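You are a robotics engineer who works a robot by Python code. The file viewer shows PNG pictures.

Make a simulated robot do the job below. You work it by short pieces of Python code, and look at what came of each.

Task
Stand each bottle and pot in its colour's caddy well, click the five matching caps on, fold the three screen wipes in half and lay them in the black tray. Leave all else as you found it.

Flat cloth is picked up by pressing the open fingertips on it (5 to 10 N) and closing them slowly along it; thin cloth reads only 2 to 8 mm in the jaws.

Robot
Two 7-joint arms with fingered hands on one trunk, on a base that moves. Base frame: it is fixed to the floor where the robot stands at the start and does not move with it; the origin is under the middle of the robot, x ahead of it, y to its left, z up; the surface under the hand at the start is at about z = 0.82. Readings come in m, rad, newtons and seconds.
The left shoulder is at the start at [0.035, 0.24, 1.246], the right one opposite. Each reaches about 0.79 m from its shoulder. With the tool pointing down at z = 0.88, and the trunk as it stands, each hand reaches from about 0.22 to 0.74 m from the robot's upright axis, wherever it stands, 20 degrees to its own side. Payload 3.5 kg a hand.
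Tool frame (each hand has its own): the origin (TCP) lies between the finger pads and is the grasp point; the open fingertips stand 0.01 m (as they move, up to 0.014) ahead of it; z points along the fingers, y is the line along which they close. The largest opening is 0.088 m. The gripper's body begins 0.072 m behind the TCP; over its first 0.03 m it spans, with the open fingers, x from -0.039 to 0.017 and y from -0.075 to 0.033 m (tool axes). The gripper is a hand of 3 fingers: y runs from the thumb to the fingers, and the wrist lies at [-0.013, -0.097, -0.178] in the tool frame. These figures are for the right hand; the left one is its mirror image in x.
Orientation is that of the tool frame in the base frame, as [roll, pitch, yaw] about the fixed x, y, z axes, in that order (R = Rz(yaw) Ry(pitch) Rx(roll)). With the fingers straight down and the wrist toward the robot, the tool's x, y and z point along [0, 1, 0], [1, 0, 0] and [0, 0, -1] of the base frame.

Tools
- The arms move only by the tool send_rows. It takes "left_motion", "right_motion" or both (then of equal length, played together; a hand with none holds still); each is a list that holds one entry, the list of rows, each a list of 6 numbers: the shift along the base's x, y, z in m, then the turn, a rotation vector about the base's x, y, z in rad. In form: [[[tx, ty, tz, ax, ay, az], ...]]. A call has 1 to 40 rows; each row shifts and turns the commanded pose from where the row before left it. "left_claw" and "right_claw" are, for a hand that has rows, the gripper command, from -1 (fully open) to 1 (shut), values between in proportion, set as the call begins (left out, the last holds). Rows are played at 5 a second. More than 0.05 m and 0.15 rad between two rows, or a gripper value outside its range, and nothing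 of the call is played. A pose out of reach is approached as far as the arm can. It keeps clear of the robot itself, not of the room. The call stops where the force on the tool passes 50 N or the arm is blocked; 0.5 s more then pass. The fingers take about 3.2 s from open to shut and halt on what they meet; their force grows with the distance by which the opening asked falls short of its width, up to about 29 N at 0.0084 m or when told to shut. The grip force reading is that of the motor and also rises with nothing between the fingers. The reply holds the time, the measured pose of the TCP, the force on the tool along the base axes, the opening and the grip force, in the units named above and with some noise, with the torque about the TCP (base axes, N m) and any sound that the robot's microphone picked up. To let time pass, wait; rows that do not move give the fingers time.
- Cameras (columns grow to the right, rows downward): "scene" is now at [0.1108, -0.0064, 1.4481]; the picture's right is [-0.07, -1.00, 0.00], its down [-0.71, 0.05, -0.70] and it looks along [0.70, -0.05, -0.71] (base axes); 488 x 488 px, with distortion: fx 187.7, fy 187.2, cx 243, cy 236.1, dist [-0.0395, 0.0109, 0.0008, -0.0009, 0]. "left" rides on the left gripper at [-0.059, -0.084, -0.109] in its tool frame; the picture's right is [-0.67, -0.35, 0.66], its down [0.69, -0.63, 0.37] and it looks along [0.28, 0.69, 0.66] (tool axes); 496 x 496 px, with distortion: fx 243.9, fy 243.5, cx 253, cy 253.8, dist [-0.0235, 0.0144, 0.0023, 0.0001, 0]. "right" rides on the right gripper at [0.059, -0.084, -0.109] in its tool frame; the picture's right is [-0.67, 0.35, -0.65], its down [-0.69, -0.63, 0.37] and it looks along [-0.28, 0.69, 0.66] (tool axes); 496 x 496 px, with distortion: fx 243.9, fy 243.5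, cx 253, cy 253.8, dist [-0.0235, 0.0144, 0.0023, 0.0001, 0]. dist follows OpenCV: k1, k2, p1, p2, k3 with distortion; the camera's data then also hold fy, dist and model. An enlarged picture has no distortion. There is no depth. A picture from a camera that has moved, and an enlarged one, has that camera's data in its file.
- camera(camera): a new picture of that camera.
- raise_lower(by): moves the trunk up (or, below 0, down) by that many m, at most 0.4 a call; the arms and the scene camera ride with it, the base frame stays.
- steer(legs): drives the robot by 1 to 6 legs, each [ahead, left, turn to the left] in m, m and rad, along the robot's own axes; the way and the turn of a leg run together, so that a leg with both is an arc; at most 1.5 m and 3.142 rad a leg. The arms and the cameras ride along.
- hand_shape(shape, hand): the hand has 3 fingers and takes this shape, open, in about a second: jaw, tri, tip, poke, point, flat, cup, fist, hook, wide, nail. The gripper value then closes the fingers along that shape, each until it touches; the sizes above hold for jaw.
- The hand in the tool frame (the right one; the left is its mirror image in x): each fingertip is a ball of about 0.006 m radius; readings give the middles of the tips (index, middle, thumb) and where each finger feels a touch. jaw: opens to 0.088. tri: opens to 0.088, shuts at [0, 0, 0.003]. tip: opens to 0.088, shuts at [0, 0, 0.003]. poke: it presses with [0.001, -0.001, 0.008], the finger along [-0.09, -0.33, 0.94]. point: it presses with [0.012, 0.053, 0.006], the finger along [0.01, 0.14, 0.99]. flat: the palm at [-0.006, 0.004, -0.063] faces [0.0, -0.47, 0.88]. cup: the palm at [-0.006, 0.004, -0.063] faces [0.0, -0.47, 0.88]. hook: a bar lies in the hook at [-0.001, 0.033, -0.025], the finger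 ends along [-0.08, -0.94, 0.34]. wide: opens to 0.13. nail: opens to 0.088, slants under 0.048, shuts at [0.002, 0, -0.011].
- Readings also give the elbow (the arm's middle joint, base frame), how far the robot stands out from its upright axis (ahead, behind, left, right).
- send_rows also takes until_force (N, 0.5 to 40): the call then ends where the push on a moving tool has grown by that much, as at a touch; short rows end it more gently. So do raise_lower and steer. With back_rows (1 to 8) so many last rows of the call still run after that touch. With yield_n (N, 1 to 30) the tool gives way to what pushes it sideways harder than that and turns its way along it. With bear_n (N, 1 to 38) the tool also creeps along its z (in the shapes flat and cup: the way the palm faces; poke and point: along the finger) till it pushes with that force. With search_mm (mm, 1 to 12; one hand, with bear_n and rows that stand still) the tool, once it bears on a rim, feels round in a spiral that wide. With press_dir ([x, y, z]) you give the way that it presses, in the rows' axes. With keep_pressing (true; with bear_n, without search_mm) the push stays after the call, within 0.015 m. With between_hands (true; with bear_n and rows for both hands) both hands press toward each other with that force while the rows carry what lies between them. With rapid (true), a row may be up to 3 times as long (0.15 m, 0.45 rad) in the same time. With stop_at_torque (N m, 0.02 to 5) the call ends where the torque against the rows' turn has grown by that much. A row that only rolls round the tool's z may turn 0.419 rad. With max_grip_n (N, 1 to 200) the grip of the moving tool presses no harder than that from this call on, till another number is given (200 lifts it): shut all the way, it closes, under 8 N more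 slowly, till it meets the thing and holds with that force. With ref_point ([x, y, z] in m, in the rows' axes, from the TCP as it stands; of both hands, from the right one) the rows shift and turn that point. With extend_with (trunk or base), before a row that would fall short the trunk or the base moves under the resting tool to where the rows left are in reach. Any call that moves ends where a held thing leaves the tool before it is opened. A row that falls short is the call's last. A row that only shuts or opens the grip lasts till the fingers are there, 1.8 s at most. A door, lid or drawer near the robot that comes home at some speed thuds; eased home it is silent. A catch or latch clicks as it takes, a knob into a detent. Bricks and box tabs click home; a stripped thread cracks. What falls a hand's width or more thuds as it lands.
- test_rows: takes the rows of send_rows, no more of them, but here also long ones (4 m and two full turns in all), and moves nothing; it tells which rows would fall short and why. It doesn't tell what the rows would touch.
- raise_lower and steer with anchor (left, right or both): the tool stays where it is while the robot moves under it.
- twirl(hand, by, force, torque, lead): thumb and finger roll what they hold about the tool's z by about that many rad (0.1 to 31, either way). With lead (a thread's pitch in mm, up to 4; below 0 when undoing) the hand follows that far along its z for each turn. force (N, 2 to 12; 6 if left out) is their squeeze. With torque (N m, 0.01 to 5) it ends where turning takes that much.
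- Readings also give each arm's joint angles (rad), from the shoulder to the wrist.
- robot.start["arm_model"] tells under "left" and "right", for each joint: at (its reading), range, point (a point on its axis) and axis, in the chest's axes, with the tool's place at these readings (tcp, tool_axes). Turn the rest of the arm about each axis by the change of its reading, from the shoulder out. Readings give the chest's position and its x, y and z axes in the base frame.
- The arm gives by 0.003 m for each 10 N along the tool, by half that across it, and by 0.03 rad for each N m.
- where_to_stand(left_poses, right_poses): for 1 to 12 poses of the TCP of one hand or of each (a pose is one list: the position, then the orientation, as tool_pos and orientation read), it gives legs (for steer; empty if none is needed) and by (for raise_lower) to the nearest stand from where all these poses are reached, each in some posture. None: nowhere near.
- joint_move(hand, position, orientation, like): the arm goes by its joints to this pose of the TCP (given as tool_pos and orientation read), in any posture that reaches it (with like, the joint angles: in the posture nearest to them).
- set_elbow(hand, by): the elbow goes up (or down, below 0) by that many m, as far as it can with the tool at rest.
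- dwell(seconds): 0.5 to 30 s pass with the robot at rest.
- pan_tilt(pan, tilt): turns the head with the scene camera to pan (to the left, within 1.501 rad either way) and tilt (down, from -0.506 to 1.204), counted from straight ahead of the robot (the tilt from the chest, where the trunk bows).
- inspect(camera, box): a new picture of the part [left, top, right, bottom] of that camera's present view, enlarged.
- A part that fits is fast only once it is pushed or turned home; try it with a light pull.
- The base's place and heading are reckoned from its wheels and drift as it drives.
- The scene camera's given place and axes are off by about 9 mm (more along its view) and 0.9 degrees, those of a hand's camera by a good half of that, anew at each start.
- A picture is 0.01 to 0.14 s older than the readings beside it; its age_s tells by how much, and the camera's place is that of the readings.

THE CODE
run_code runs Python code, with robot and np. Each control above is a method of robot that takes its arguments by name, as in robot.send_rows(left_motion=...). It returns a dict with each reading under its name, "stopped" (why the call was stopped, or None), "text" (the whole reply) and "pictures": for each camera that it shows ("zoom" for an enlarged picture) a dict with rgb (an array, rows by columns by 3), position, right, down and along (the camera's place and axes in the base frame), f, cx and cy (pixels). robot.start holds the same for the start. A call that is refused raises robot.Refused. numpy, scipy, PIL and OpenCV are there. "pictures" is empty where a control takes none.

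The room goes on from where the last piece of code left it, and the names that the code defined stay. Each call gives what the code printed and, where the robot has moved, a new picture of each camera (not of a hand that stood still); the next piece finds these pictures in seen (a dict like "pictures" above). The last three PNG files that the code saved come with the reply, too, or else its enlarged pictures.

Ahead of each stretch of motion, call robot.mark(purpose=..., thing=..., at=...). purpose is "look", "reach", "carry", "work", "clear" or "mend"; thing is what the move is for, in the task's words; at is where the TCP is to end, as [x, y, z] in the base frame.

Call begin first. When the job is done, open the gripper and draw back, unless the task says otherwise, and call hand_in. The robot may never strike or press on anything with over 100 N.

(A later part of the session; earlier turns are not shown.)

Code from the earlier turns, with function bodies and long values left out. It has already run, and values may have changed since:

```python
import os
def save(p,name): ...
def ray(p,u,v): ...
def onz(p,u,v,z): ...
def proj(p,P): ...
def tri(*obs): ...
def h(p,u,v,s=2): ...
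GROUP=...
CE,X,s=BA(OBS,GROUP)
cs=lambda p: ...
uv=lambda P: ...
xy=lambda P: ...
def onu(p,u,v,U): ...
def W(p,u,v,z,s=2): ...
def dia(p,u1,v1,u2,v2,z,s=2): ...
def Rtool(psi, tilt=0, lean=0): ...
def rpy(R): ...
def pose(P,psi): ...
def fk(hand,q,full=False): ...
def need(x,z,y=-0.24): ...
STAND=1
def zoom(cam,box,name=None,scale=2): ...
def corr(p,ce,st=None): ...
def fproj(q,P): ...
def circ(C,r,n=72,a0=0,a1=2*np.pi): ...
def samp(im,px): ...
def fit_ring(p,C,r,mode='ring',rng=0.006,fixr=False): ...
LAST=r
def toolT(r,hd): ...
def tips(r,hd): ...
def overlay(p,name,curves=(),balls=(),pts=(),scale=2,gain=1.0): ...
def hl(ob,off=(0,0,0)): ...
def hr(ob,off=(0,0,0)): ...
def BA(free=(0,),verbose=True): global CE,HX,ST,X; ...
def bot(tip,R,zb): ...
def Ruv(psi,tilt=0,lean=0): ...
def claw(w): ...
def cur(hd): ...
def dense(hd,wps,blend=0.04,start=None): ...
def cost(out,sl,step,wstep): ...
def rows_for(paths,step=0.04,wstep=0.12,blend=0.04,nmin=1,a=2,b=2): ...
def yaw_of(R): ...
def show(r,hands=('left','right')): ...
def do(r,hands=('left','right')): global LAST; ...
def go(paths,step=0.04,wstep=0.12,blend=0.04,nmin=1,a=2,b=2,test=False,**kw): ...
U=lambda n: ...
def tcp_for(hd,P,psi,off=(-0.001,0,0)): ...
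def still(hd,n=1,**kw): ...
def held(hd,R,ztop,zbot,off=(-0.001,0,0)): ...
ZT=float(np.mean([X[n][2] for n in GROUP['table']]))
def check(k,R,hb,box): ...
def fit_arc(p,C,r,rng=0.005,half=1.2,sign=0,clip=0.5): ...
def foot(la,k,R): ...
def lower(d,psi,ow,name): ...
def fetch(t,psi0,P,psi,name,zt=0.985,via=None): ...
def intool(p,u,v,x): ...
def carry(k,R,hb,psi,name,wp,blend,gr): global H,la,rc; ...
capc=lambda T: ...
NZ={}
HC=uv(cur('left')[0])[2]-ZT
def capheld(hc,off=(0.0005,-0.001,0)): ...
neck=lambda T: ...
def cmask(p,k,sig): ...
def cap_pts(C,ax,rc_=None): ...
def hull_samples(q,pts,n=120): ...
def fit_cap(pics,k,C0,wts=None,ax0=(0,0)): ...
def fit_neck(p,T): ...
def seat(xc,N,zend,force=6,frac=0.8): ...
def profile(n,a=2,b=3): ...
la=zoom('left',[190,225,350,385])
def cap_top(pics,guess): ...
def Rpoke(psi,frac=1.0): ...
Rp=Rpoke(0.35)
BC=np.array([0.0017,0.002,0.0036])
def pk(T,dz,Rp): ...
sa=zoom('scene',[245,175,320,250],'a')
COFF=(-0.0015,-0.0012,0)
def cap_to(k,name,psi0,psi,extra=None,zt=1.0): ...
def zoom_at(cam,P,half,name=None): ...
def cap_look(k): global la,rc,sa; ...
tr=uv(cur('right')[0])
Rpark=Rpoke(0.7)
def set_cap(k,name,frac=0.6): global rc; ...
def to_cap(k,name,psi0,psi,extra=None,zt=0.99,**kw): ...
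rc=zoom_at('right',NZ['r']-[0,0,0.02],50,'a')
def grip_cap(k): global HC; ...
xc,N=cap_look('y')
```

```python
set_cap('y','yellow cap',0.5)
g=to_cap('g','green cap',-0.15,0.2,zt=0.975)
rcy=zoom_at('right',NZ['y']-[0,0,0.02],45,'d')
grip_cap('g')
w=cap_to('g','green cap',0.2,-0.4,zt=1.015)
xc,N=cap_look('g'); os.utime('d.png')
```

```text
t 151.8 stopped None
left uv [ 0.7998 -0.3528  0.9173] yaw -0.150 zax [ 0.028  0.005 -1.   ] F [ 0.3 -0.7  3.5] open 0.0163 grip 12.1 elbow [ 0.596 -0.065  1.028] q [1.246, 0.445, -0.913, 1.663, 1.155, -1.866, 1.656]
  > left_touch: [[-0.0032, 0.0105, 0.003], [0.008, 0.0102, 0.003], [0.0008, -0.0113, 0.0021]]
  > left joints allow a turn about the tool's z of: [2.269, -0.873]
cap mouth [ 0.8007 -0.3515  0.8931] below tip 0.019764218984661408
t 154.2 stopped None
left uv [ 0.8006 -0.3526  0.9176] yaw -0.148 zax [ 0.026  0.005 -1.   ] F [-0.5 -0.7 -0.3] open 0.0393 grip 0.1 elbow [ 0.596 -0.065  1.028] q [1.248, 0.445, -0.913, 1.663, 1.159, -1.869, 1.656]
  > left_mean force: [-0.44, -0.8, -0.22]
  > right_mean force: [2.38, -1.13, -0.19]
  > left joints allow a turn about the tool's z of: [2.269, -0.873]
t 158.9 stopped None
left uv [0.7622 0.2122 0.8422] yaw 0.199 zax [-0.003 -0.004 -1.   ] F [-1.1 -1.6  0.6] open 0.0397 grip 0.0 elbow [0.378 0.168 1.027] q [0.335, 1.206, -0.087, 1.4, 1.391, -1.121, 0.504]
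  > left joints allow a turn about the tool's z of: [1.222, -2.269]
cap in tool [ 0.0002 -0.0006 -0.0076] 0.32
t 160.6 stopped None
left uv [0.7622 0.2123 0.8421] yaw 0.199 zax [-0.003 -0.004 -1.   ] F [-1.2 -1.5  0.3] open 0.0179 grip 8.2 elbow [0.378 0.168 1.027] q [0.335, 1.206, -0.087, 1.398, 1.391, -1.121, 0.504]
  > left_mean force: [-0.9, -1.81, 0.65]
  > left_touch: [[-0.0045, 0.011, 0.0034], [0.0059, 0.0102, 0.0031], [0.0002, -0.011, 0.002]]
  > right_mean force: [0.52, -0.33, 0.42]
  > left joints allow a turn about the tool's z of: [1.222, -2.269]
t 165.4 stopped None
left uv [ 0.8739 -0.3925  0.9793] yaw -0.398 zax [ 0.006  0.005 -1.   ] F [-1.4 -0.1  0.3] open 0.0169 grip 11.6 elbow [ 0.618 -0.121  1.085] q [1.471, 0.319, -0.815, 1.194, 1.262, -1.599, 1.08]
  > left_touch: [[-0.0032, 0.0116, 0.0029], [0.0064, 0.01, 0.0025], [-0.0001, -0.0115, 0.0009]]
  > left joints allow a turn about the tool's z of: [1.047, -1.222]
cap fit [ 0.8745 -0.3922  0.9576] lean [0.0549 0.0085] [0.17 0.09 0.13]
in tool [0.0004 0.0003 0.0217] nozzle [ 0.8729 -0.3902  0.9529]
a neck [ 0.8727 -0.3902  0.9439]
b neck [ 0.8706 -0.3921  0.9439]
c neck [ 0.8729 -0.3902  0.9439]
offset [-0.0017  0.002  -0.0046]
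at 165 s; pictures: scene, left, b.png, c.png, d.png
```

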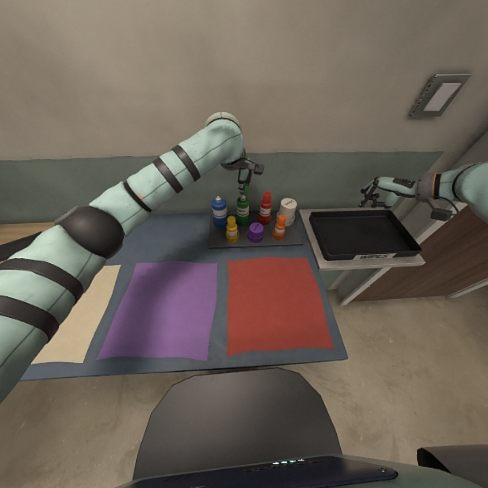

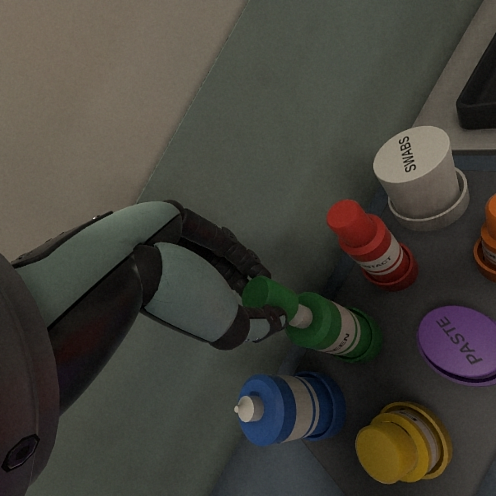

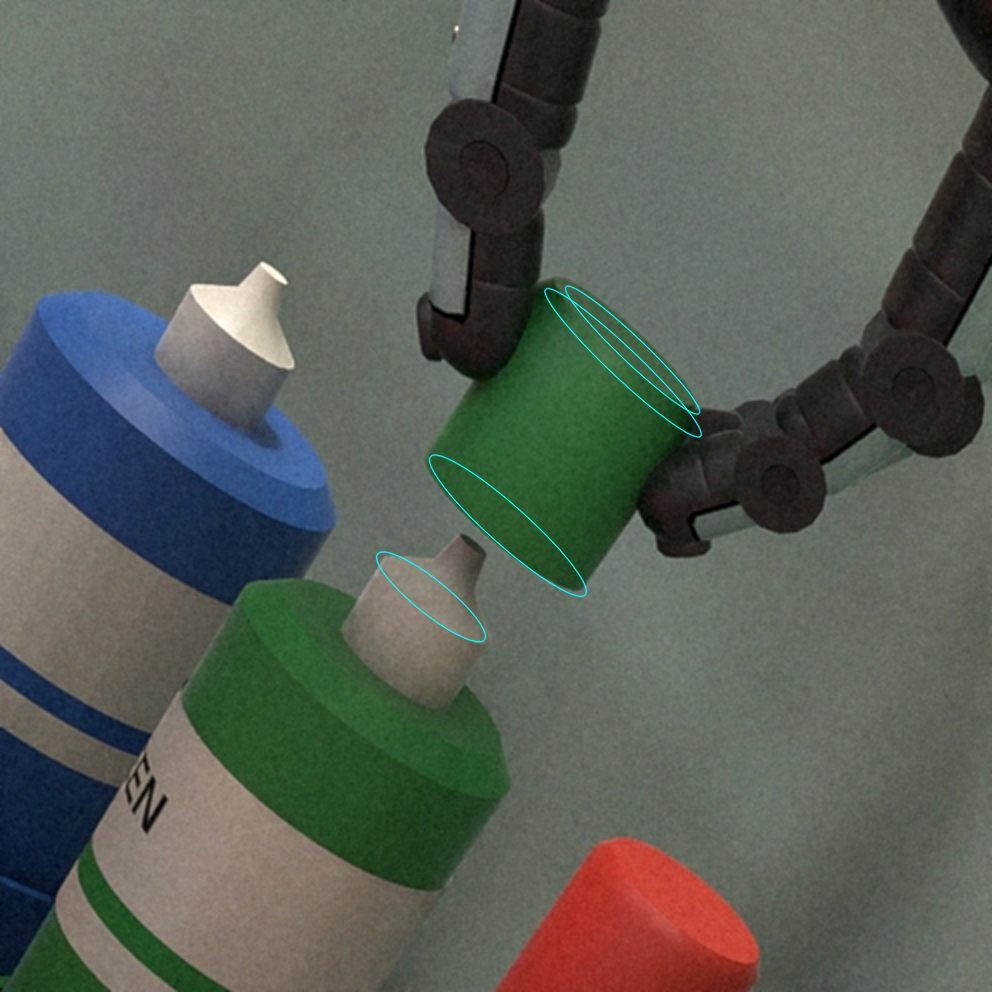

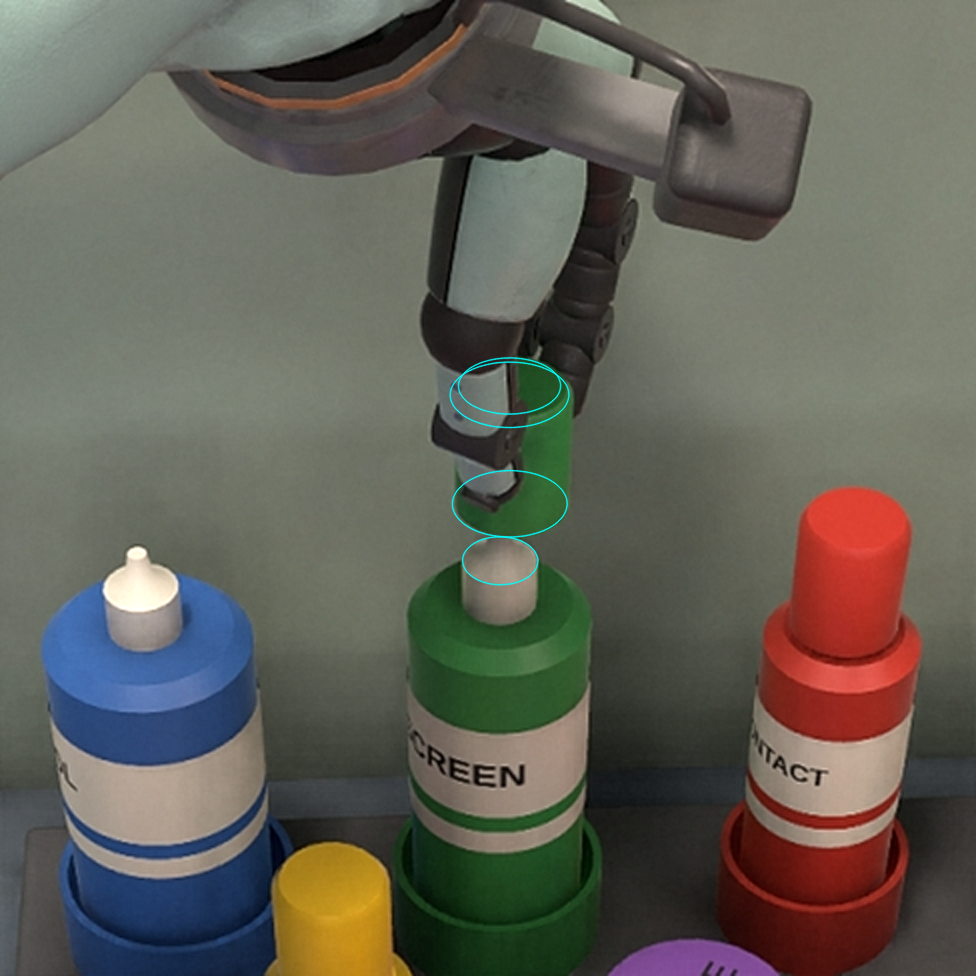

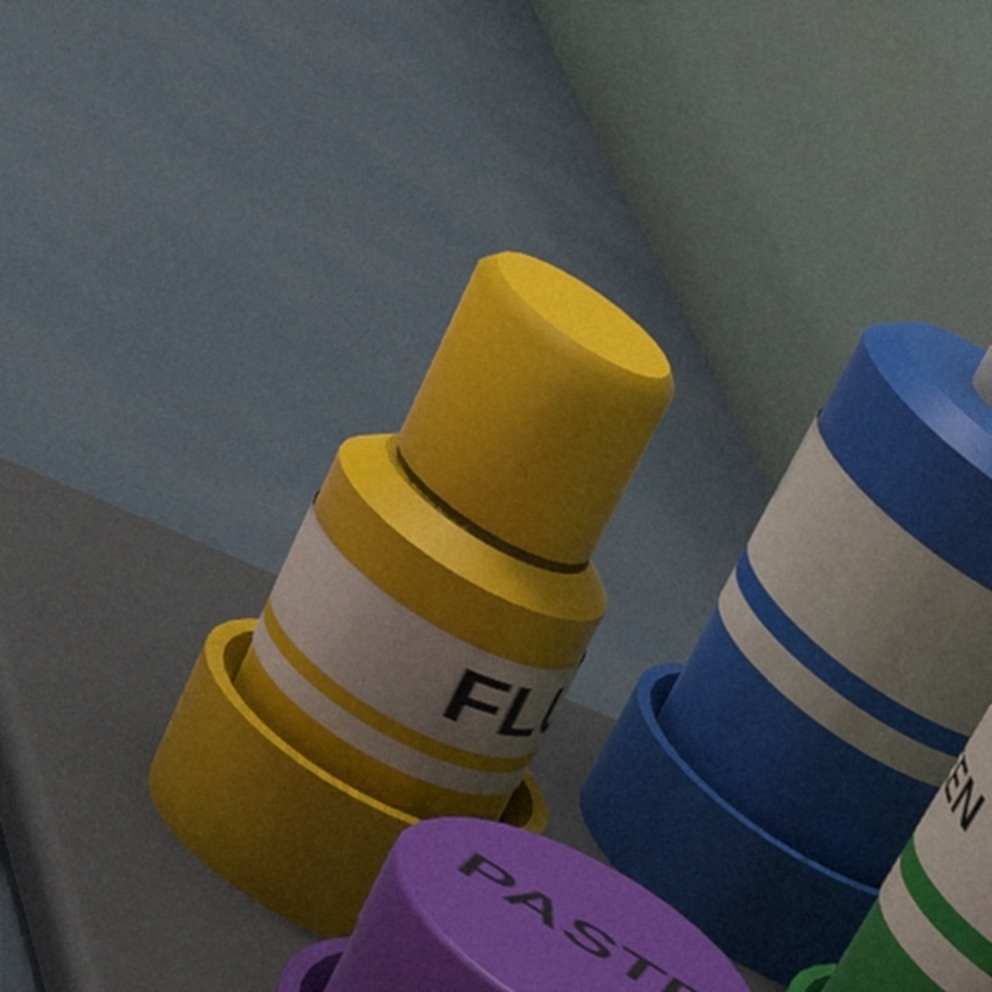

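```python
xc[:3]+=xy((0,-0.0005,0))
set_cap('g','green cap',0.5)
g=to_cap('b','blue cap',-0.4,0.2,zt=1.005)
rcy=zoom_at('right',NZ['g']-[0,0,0.02],45,'d')
grip_cap('b')
w=cap_to('b','blue cap',0.2,-0.35,zt=1.005)
xc,N=cap_look('b'); os.utime('a.png'); os.utime('d.png')
```

```text
t 167.9 stopped stopped in row 8 (left hand): the force on the tool changed by as much as was asked; the commanded pose now lies on the row's line, as far along as the tool got
left uv [ 0.8713 -0.3899  0.9549] yaw -0.397 zax [ 0.029  0.005 -1.   ] F [-1.4 -0.5  2.4] open 0.0158 grip 11.8 elbow [ 0.614 -0.114  1.068] q [1.415, 0.328, -0.838, 1.237, 1.194, -1.55, 1.086]
  > left_touch: [[-0.0026, 0.0111, 0.003], [0.0071, 0.0097, 0.0036], [0.0, -0.0111, 0.0028]]
  > left joints allow a turn about the tool's z of: [1.222, -1.222]
  > stopped in row 8 (left hand): the force on the tool changed by as much as was asked; the commanded pose now lies on the row's line, as far along as the tool got
cap mouth [ 0.8723 -0.39    0.9332] below tip 0.019751224451574068
t 169.3 stopped None
left uv [ 0.8714 -0.3897  0.9542] yaw -0.397 zax [ 0.029  0.005 -1.   ] F [-1.8 -0.1  0.4] open 0.0395 grip 0.0 elbow [ 0.613 -0.113  1.068] q [1.414, 0.328, -0.838, 1.237, 1.192, -1.548, 1.086]
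  > left_mean force: [-1.58, -0.63, 1.42]
  > right_mean force: [-0.04, -0.26, -0.6]
  > left joints allow a turn about the tool's z of: [1.222, -1.222]
t 173.7 stopped None
left uv [0.8742 0.1464 0.8443] yaw 0.196 zax [ 0.004  0.001 -1.   ] F [-2.2 -0.6 -0.5] open 0.0399 grip 0.1 elbow [0.486 0.117 1.029] q [0.817, 1.026, -0.429, 1.08, 1.272, -1.126, 0.559]
  > left joints allow a turn about the tool's z of: [0.698, -1.396]
cap in tool [ 0.0011 -0.0018 -0.0053] 0.27
t 175.4 stopped None
left uv [0.8741 0.1464 0.8443] yaw 0.196 zax [ 0.004  0.001 -1.   ] F [-2.1 -0.7 -0.5] open 0.0165 grip 12.0 elbow [0.486 0.117 1.029] q [0.817, 1.026, -0.429, 1.082, 1.272, -1.126, 0.559]
  > left_mean force: [-2.06, -0.91, -0.45]
  > left_touch: [[-0.0037, 0.0097, 0.003], [0.0076, 0.0109, 0.003], [0.0002, -0.0097, 0.0017]]
  > right_mean force: [-0.34, -1.3, -0.72]
  > left joints allow a turn about the tool's z of: [0.698, -1.396]
t 179.5 stopped None
left uv [ 0.8755 -0.3163  0.9757] yaw -0.345 zax [-0.003  0.003 -1.   ] F [-1.1 -1.1 -0.1] open 0.016 grip 12.4 elbow [ 0.609 -0.06   1.07 ] q [1.363, 0.492, -0.757, 1.365, 1.309, -1.656, 1.094]
  > left_touch: [[-0.0044, 0.0105, 0.0036], [0.0071, 0.0101, 0.0037], [-0.0002, -0.0109, 0.0018]]
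  > left joints allow a turn about the tool's z of: [1.222, -1.571]
cap fit [ 0.8762 -0.3149  0.9519] lean [0.1045 0.0194] [0.33 0.15 0.28]
in tool [0.0015 0.0002 0.0238] nozzle [ 0.8749 -0.3138  0.9479]
a neck [ 0.8752 -0.3137  0.9389]
b neck [ 0.8731 -0.3159  0.9389]
c neck [ 0.8747 -0.3138  0.9389]
offset [-0.0014  0.0011 -0.004 ]
at 180 s; pictures: scene, left, a.png, c.png, d.png
```

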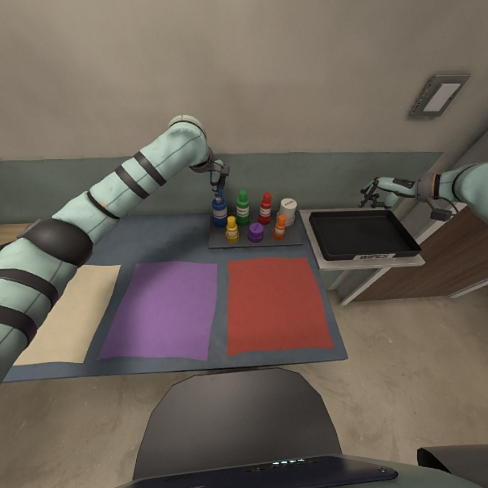

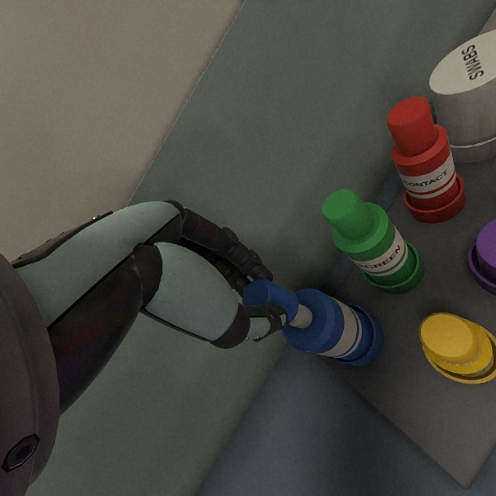

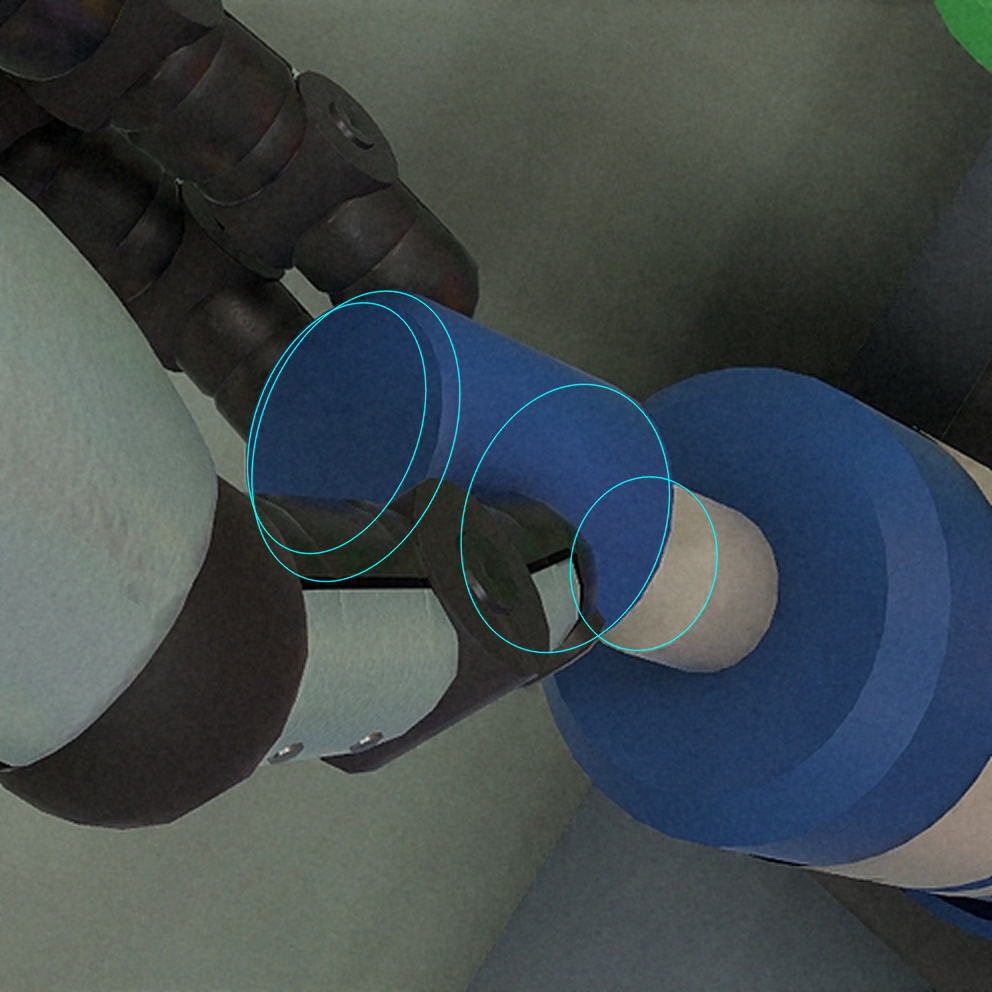

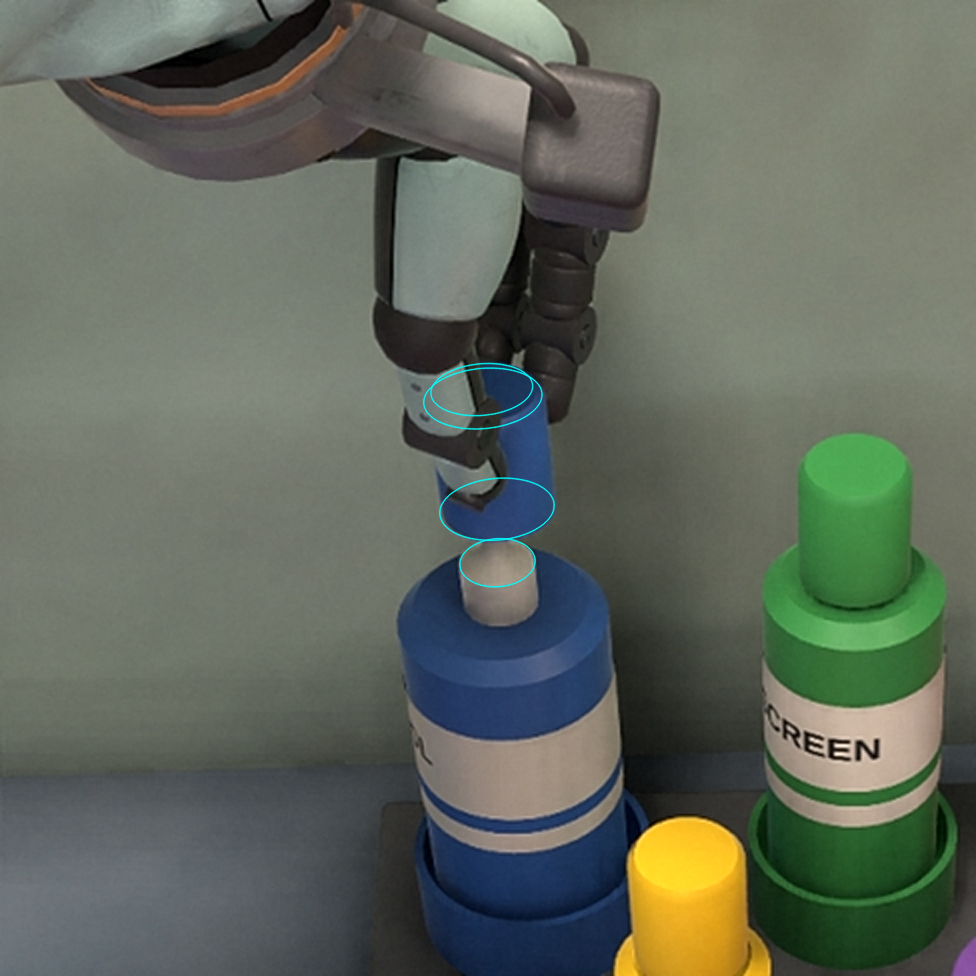

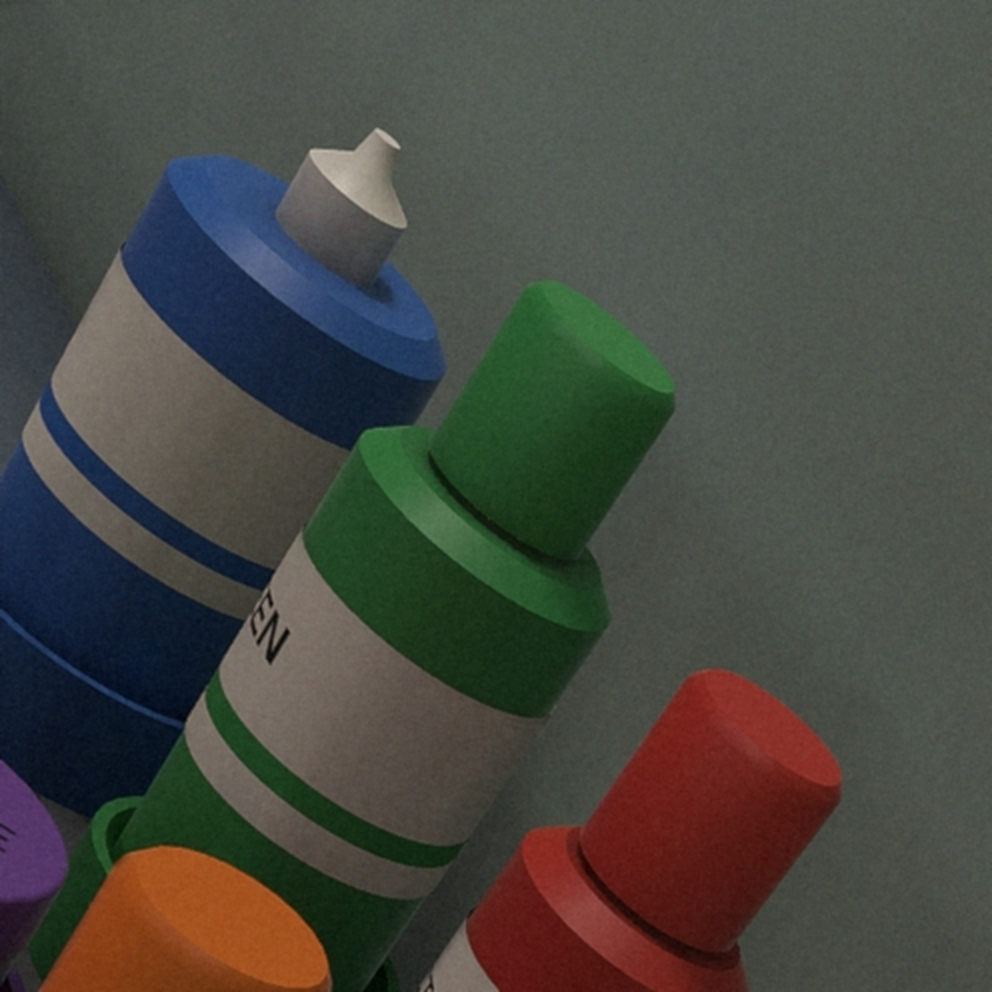

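```python
set_cap('b','blue cap',0.35)
t=uv(cur('left')[0])
go({'left':[((t[0],t[1],1.0),-0.35),((0.62,-0.07,0.96),-0.065),((0.602,-0.07,0.83),-0.065)]},blend=[0.03,0.03],test=True)
rc=zoom('right',[75,80,215,220],'a'); sa=zoom('scene',[205,170,295,260],'b')
for n in GROUP['table']: print(n,U(n))
```

```text
t 181.4 stopped None
left uv [ 0.8728 -0.315   0.9515] yaw -0.343 zax [ 0.035  0.004 -0.999] F [ 0.5 -0.6  4.3] open 0.016 grip 12.3 elbow [ 0.602 -0.053  1.053] q [1.3, 0.497, -0.778, 1.415, 1.215, -1.592, 1.098]
  > left_touch: [[-0.0044, 0.0095, 0.0034], [0.0073, 0.0099, 0.0032], [0.0013, -0.0108, 0.0026]]
  > left joints allow a turn about the tool's z of: [1.396, -1.571]
cap mouth [ 0.8744 -0.3136  0.9277] below tip 0.020126788566388942
t 183.7 stopped None
left uv [ 0.8734 -0.3151  0.952 ] yaw -0.343 zax [ 0.033  0.005 -0.999] F [-0.5 -0.4 -0.1] open 0.0397 grip 0.0 elbow [ 0.603 -0.054  1.053] q [1.304, 0.497, -0.778, 1.412, 1.218, -1.595, 1.096]
  > left_mean force: [-0.41, -0.55, 0.02]
  > right_mean force: [0.5, -0.9, -0.27]
  > left joints allow a turn about the tool's z of: [1.396, -1.571]
15 rows; left hand would fall short: row 11 (row 11: joint 4 at its end (1 is at the shoulder); short by 0.027 m and 0.017 rad; another posture of the arm reaches the last pose; with extend_with the robot looks for a place from which the rows are in reach)
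left fingertips at the last pose, as now bent (base frame): [[0.631, 0.025, 0.824], [0.63, 0.039, 0.825], [0.578, 0.025, 0.825]]
pw_fl [ 0.728  -0.0538  0.8221]
bw_fr [ 0.7249 -0.0091  0.8223]
pw_fr [ 0.7127 -0.3025  0.8223]
rw_fl [ 0.7194 -0.3331  0.8215]
bw_nl [0.4716 0.2426 0.8222]
bw_nr [ 0.4729 -0.0067  0.822 ]
pw_nl [ 0.4777 -0.0347  0.8218]
pw_nr [ 0.4604 -0.2827  0.8222]
rw_nl [ 0.4654 -0.3255  0.8219]
rw_nr [ 0.4618 -0.5756  0.8221]
bw_fl [0.7237 0.2411 0.8218]
rw_fr [ 0.7146 -0.5814  0.822 ]
shelf_fl [0.9472 0.2576 0.8217]
at 184 s; pictures: scene, left, a.png, b.png
```

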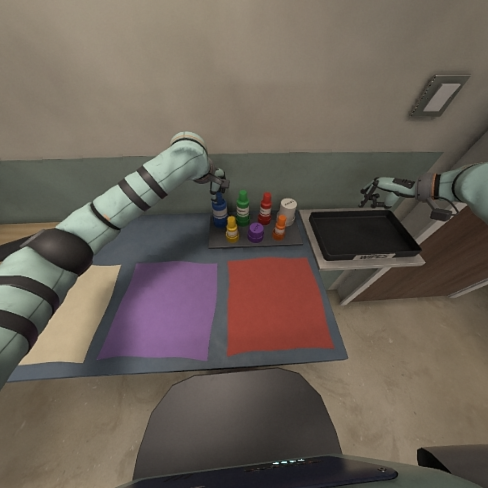

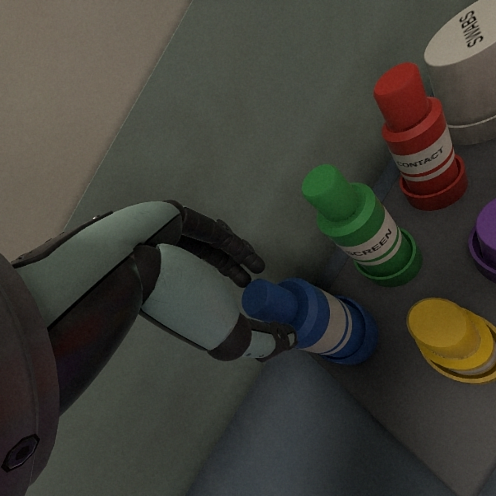

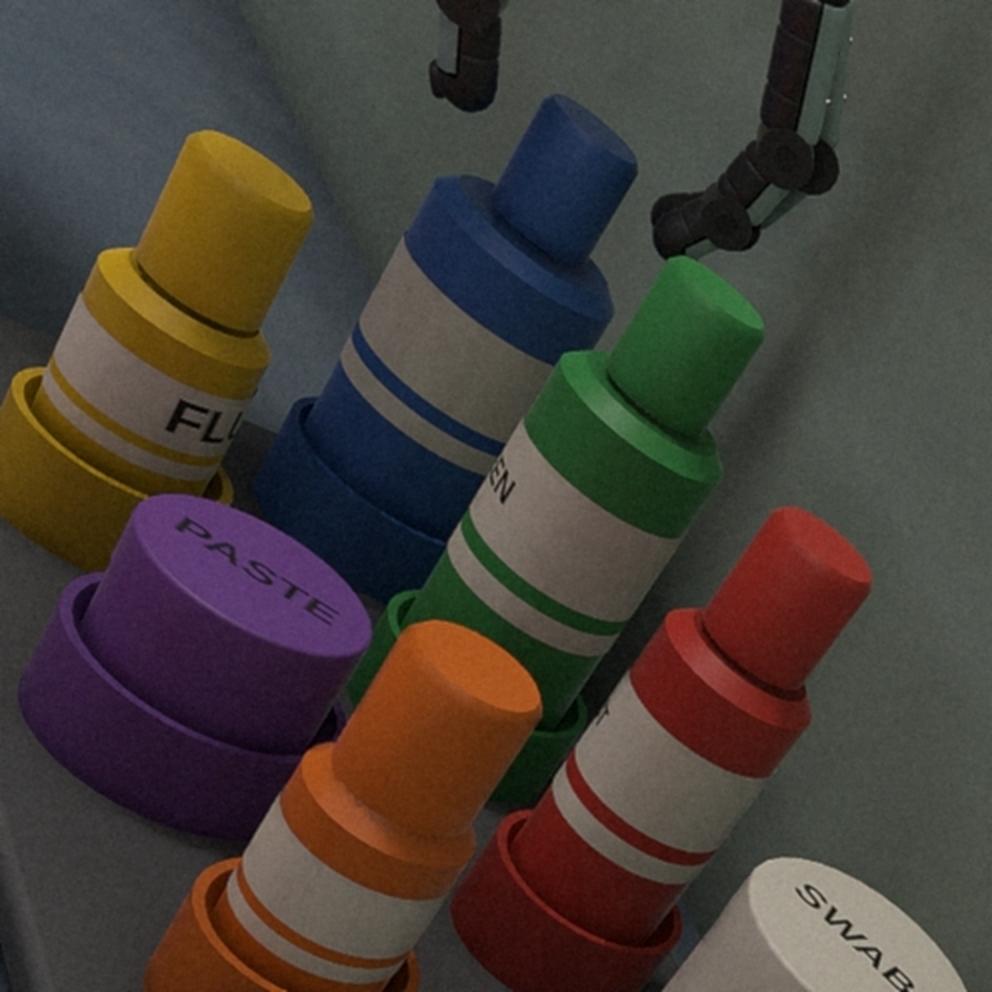

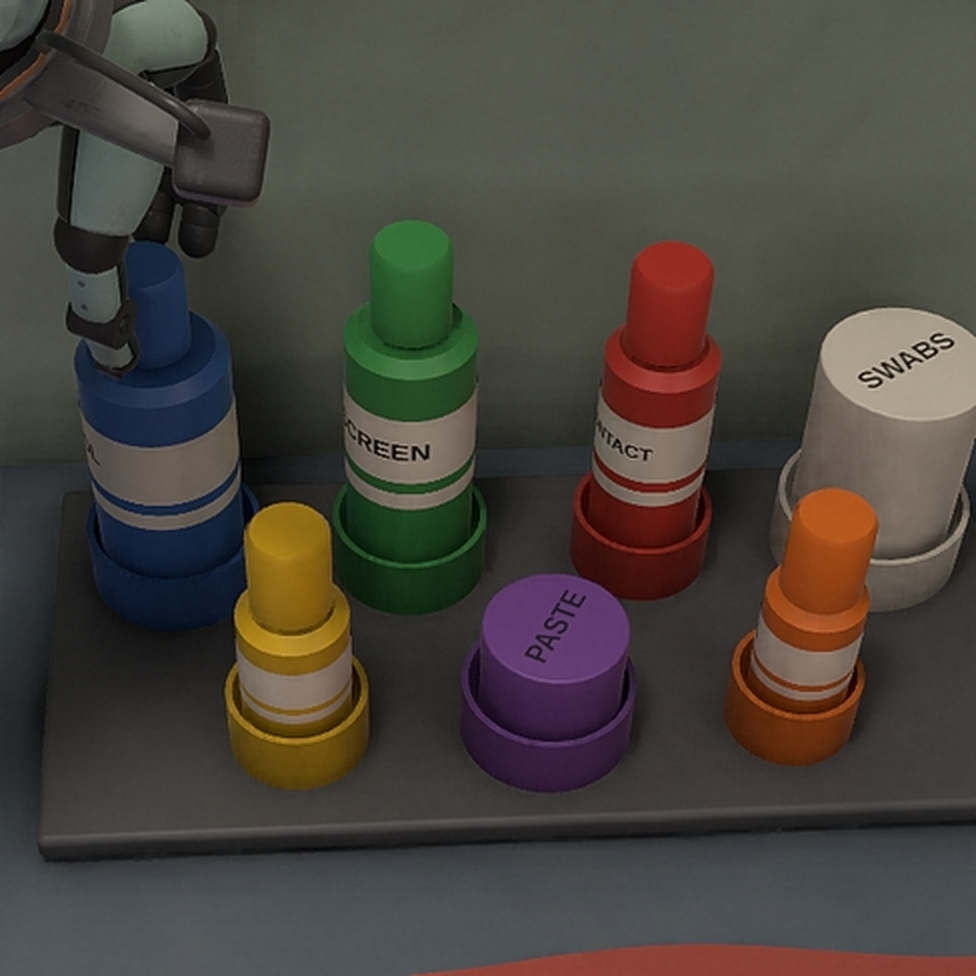

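```python
lq=zoom('left',[290,50,495,255]); TOP={}
for k in 'rgy':
    TOP[k]=cap_top([sa]+([lq] if k!='y' else [])+[rc],NZ[k]+[0,0,0.009]); print(k,uv(TOP[k]-NZ[k]))
TOP['b']=NZ['b']+[0,0,0.009]
Rp=Rpoke(0.35); t=uv(cur('left')[0])
def pk(T,dz,Rp): return uv(T+[0,0,dz+0.006]-Rp@BC)
robot.mark(purpose='reach',thing='red cap',at=xy(pk(TOP['r'],0.005,Rp)).tolist())
go({'left':[((t[0],t[1],1.0),-0.35),((0.75,-0.13,0.98),-0.15),((0.69,-0.065,0.90),-0.065)],'right':[(pk(TOP['r'],0.04,Rp),Rp),(pk(TOP['r'],0.005,Rp),Rp)]},blend={'left':[0.025,0.08],'right':0.03},b=3)
print(uv(tips(LAST,'right')[0]),uv(TOP['r']))
sa=zoom_at('scene',TOP['r'],36); ra=zoom('right',[180,230,310,360])
for p,n in ((sa,'a'),(ra,'b')): overlay(p,n,[circ(TOP['r'],0.0102)],balls=[(tips(LAST,'right')[0],0.005)],gain=1.5)
```

```text
scene [ 0.8726 -0.4658  0.9519] 0.21
left [ 0.873  -0.4679  0.9519] 0.3
right [ 0.8712 -0.4665  0.9519] 0.2
top [ 0.8718 -0.4661  0.9524] [0.0005, 0.0008, 0.0007]
r [ 0.0002 -0.0002  0.0095]
scene [ 0.8734 -0.3899  0.9619] 0.12
left [ 0.8743 -0.3907  0.9619] 0.19
right [ 0.8725 -0.3906  0.9619] 0.16
top [ 0.8732 -0.3901  0.9622] [0.0002, 0.0006, 0.0005]
g [0.0003 0.0001 0.0092]
scene [ 0.802  -0.3507  0.9219] 0.3
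right [ 0.8012 -0.3515  0.9219] 0.28
top [ 0.8017 -0.3507  0.9218] [0.0003, 0.0003]
y [0.0004 0.0011 0.0089]
t 187.3 stopped None
left uv [ 0.6891 -0.0652  0.8966] yaw -0.070 zax [ 0.004  0.002 -1.   ] F [-1.9 -1.2  1.1] open 0.0401 grip 0.0 elbow [0.402 0.17  1.053] q [0.492, 1.288, -0.415, 2.3, 1.244, -1.508, 1.375]
right uv [ 0.8693 -0.4693  0.9664] yaw 0.337 zax [ 0.28   0.198 -0.939] F [ 1.8 -0.5  0.6] open 0.0 grip 0.0 elbow [ 0.546 -0.749  1.025] q [1.014, 0.827, -0.642, 1.763, 1.038, -1.187, 0.991]
  > left joints allow a turn about the tool's z of: [2.793, -0.873]
  > right joints allow a turn about the tool's z of: [2.094, -2.443]
[ 0.8696 -0.4668  0.9639] [ 0.8718 -0.4661  0.9524]
at 187 s; pictures: scene, right, left, a.png, b.png
```

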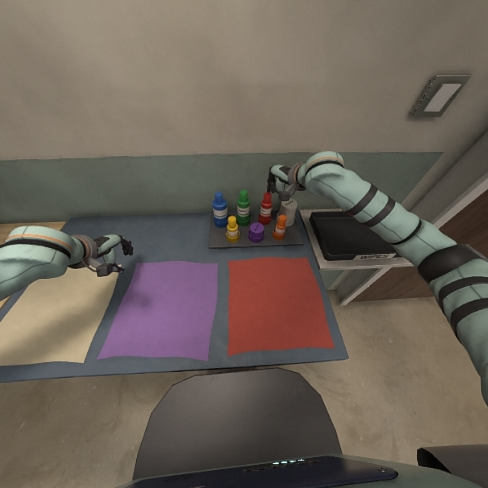

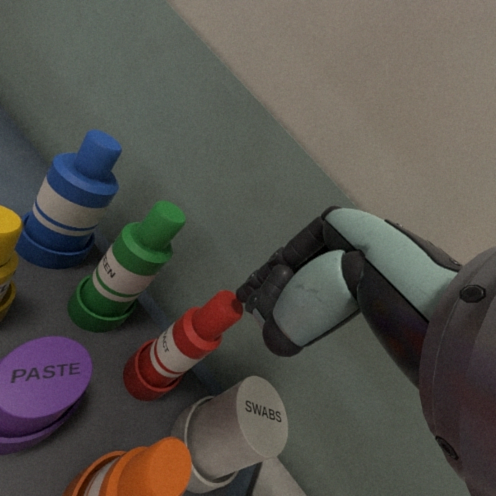

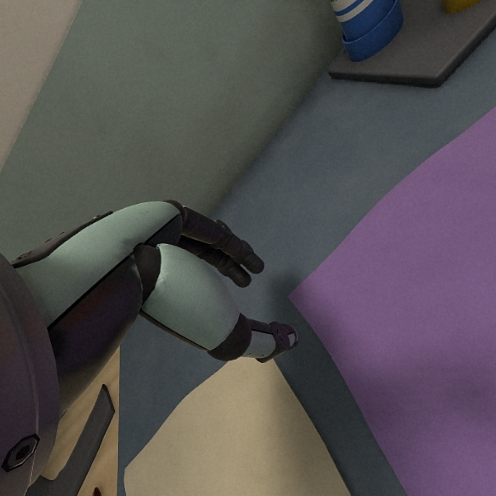

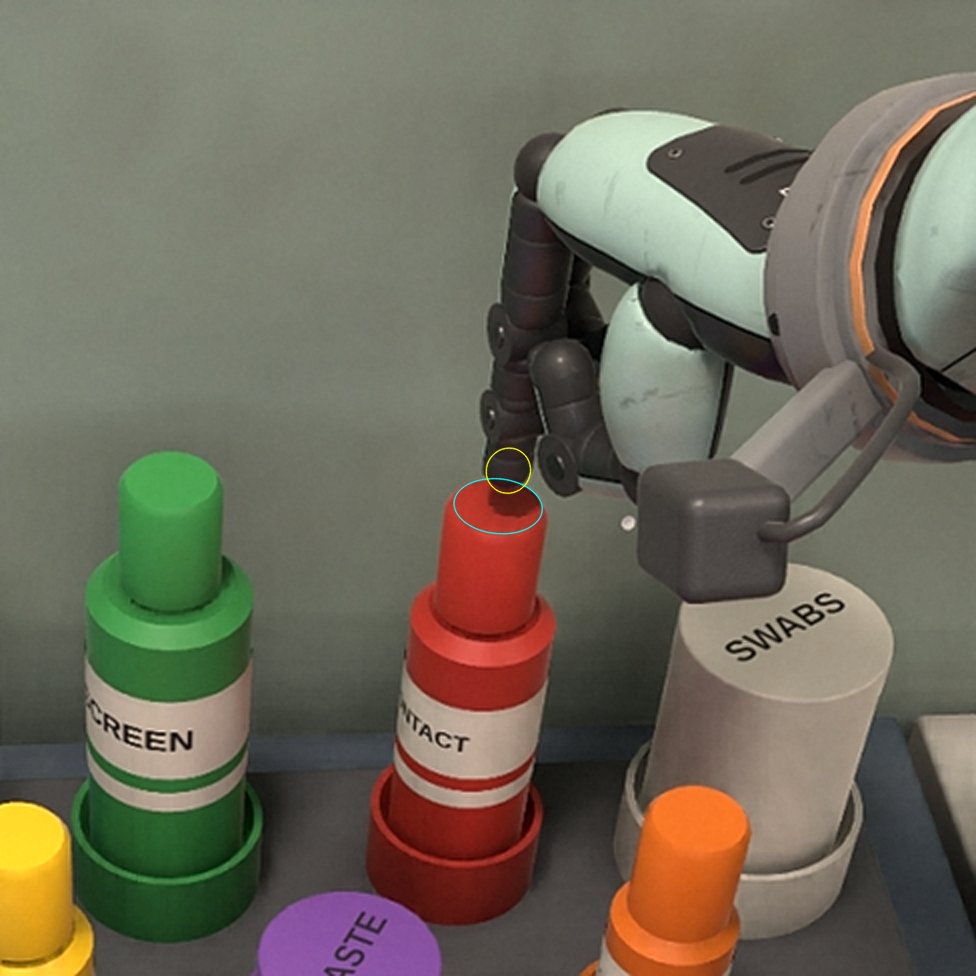

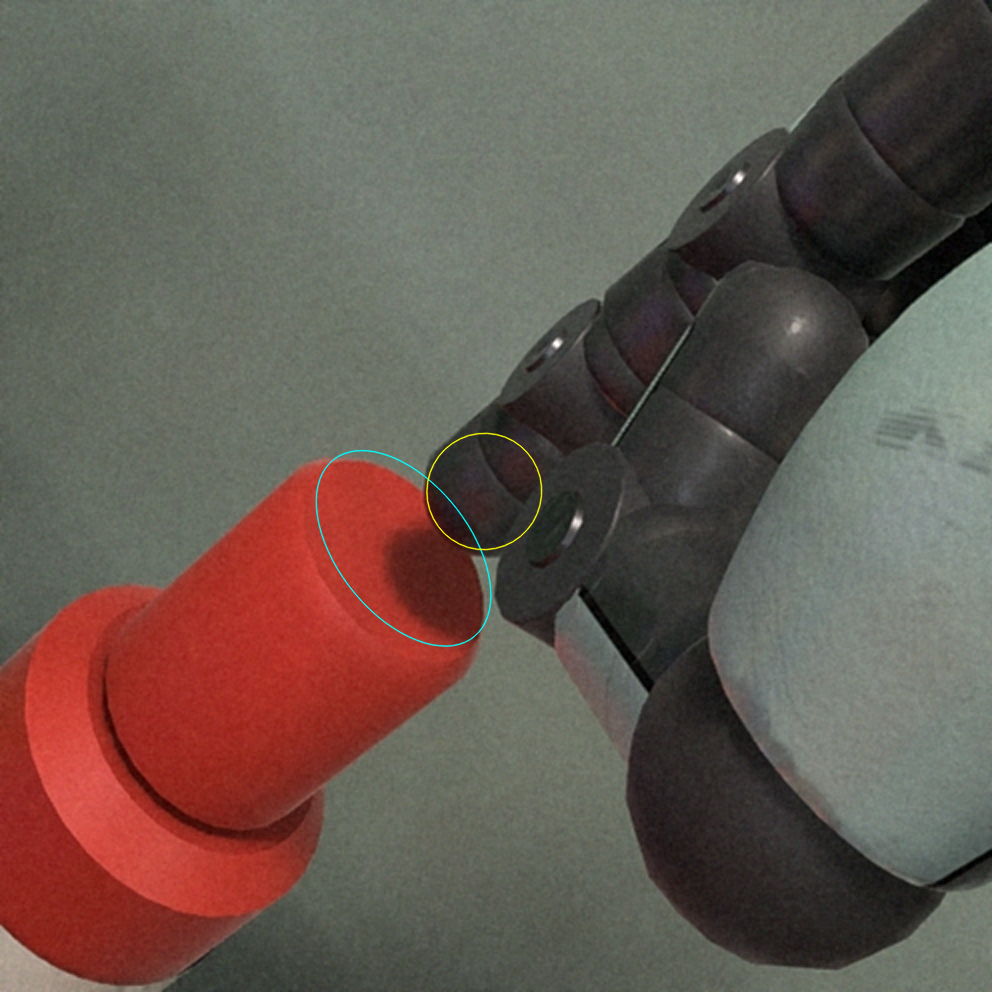

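```python
BC=np.array([0.0022,0.0004,0.003])
def press(k,name,F=33):
    P,Rm=cur('right'); dv=TOP[k]-(P+Rm@BC); print('lateral',uv(dv)); assert np.linalg.norm(dv[:2])<0.004
    robot.mark(purpose='work',thing=name,at=xy(pk(TOP[k],-0.001,Rm)).tolist())
    r=do(robot.send_rows(right_motion=[[[dv[0]/2,dv[1]/2,-0.002,0,0,0]]*2+[[0,0,-0.003,0,0,0]]*10],until_force=F),['right'])
    return 'snap' in r['text']
def next_cap(k,name,Rn,zt):
    t=uv(cur('right')[0]); e=pk(TOP[k],0.005,Rn)
    robot.mark(purpose='reach',thing=name,at=xy(e).tolist())
    go({'right':[((t[0],t[1],zt),cur('right')[1]),((e[0],e[1],zt),Rn),(e,Rn)]},blend=[0.015,0.015],step=0.03,a=1,b=2)
ok=press('r','red cap'); print(ok); assert ok
next_cap('g','green cap',Rpoke(0.4),0.995)
sa=zoom_at('scene',TOP['g'],36); ra=zoom('right',[180,230,310,360])
for p,n in ((sa,'a'),(ra,'b')): overlay(p,n,[circ(TOP['g'],0.0102)],balls=[(tips(LAST,'right')[0],0.005)],gain=1.5)
```

```text
lateral [ 0.002   0.0004 -0.0115]
t 190.2 stopped stopped in row 12 (right hand): the force on the tool changed by as much as was asked; the commanded pose now lies on the row's line, as far along as the tool got
right uv [ 0.8729 -0.4689  0.9569] yaw 0.336 zax [ 0.292  0.202 -0.935] F [ 2.5 -0.7  8.4] open 0.0 grip 0.0 elbow [ 0.544 -0.748  1.018] q [0.993, 0.813, -0.642, 1.747, 1.0, -1.147, 0.97]
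  > right_touch: [[0.0009, -0.0007, 0.0085], -, -]
  > right joints allow a turn about the tool's z of: [2.269, -2.269]
  > heard: snap
  > stopped in row 12 (right hand): the force on the tool changed by as much as was asked; the commanded pose now lies on the row's line, as far along as the tool got
True
t 192.0 stopped None
right uv [ 0.8712 -0.3933  0.9723] yaw 0.382 zax [ 0.256  0.202 -0.945] F [ 1.5 -0.7  0.4] open 0.0 grip 0.0 elbow [ 0.578 -0.696  1.027] q [1.133, 0.658, -0.714, 1.677, 1.004, -1.271, 1.058]
  > right joints allow a turn about the tool's z of: [1.92, -1.92]
at 192 s; pictures: scene, right, a.png, b.png
```

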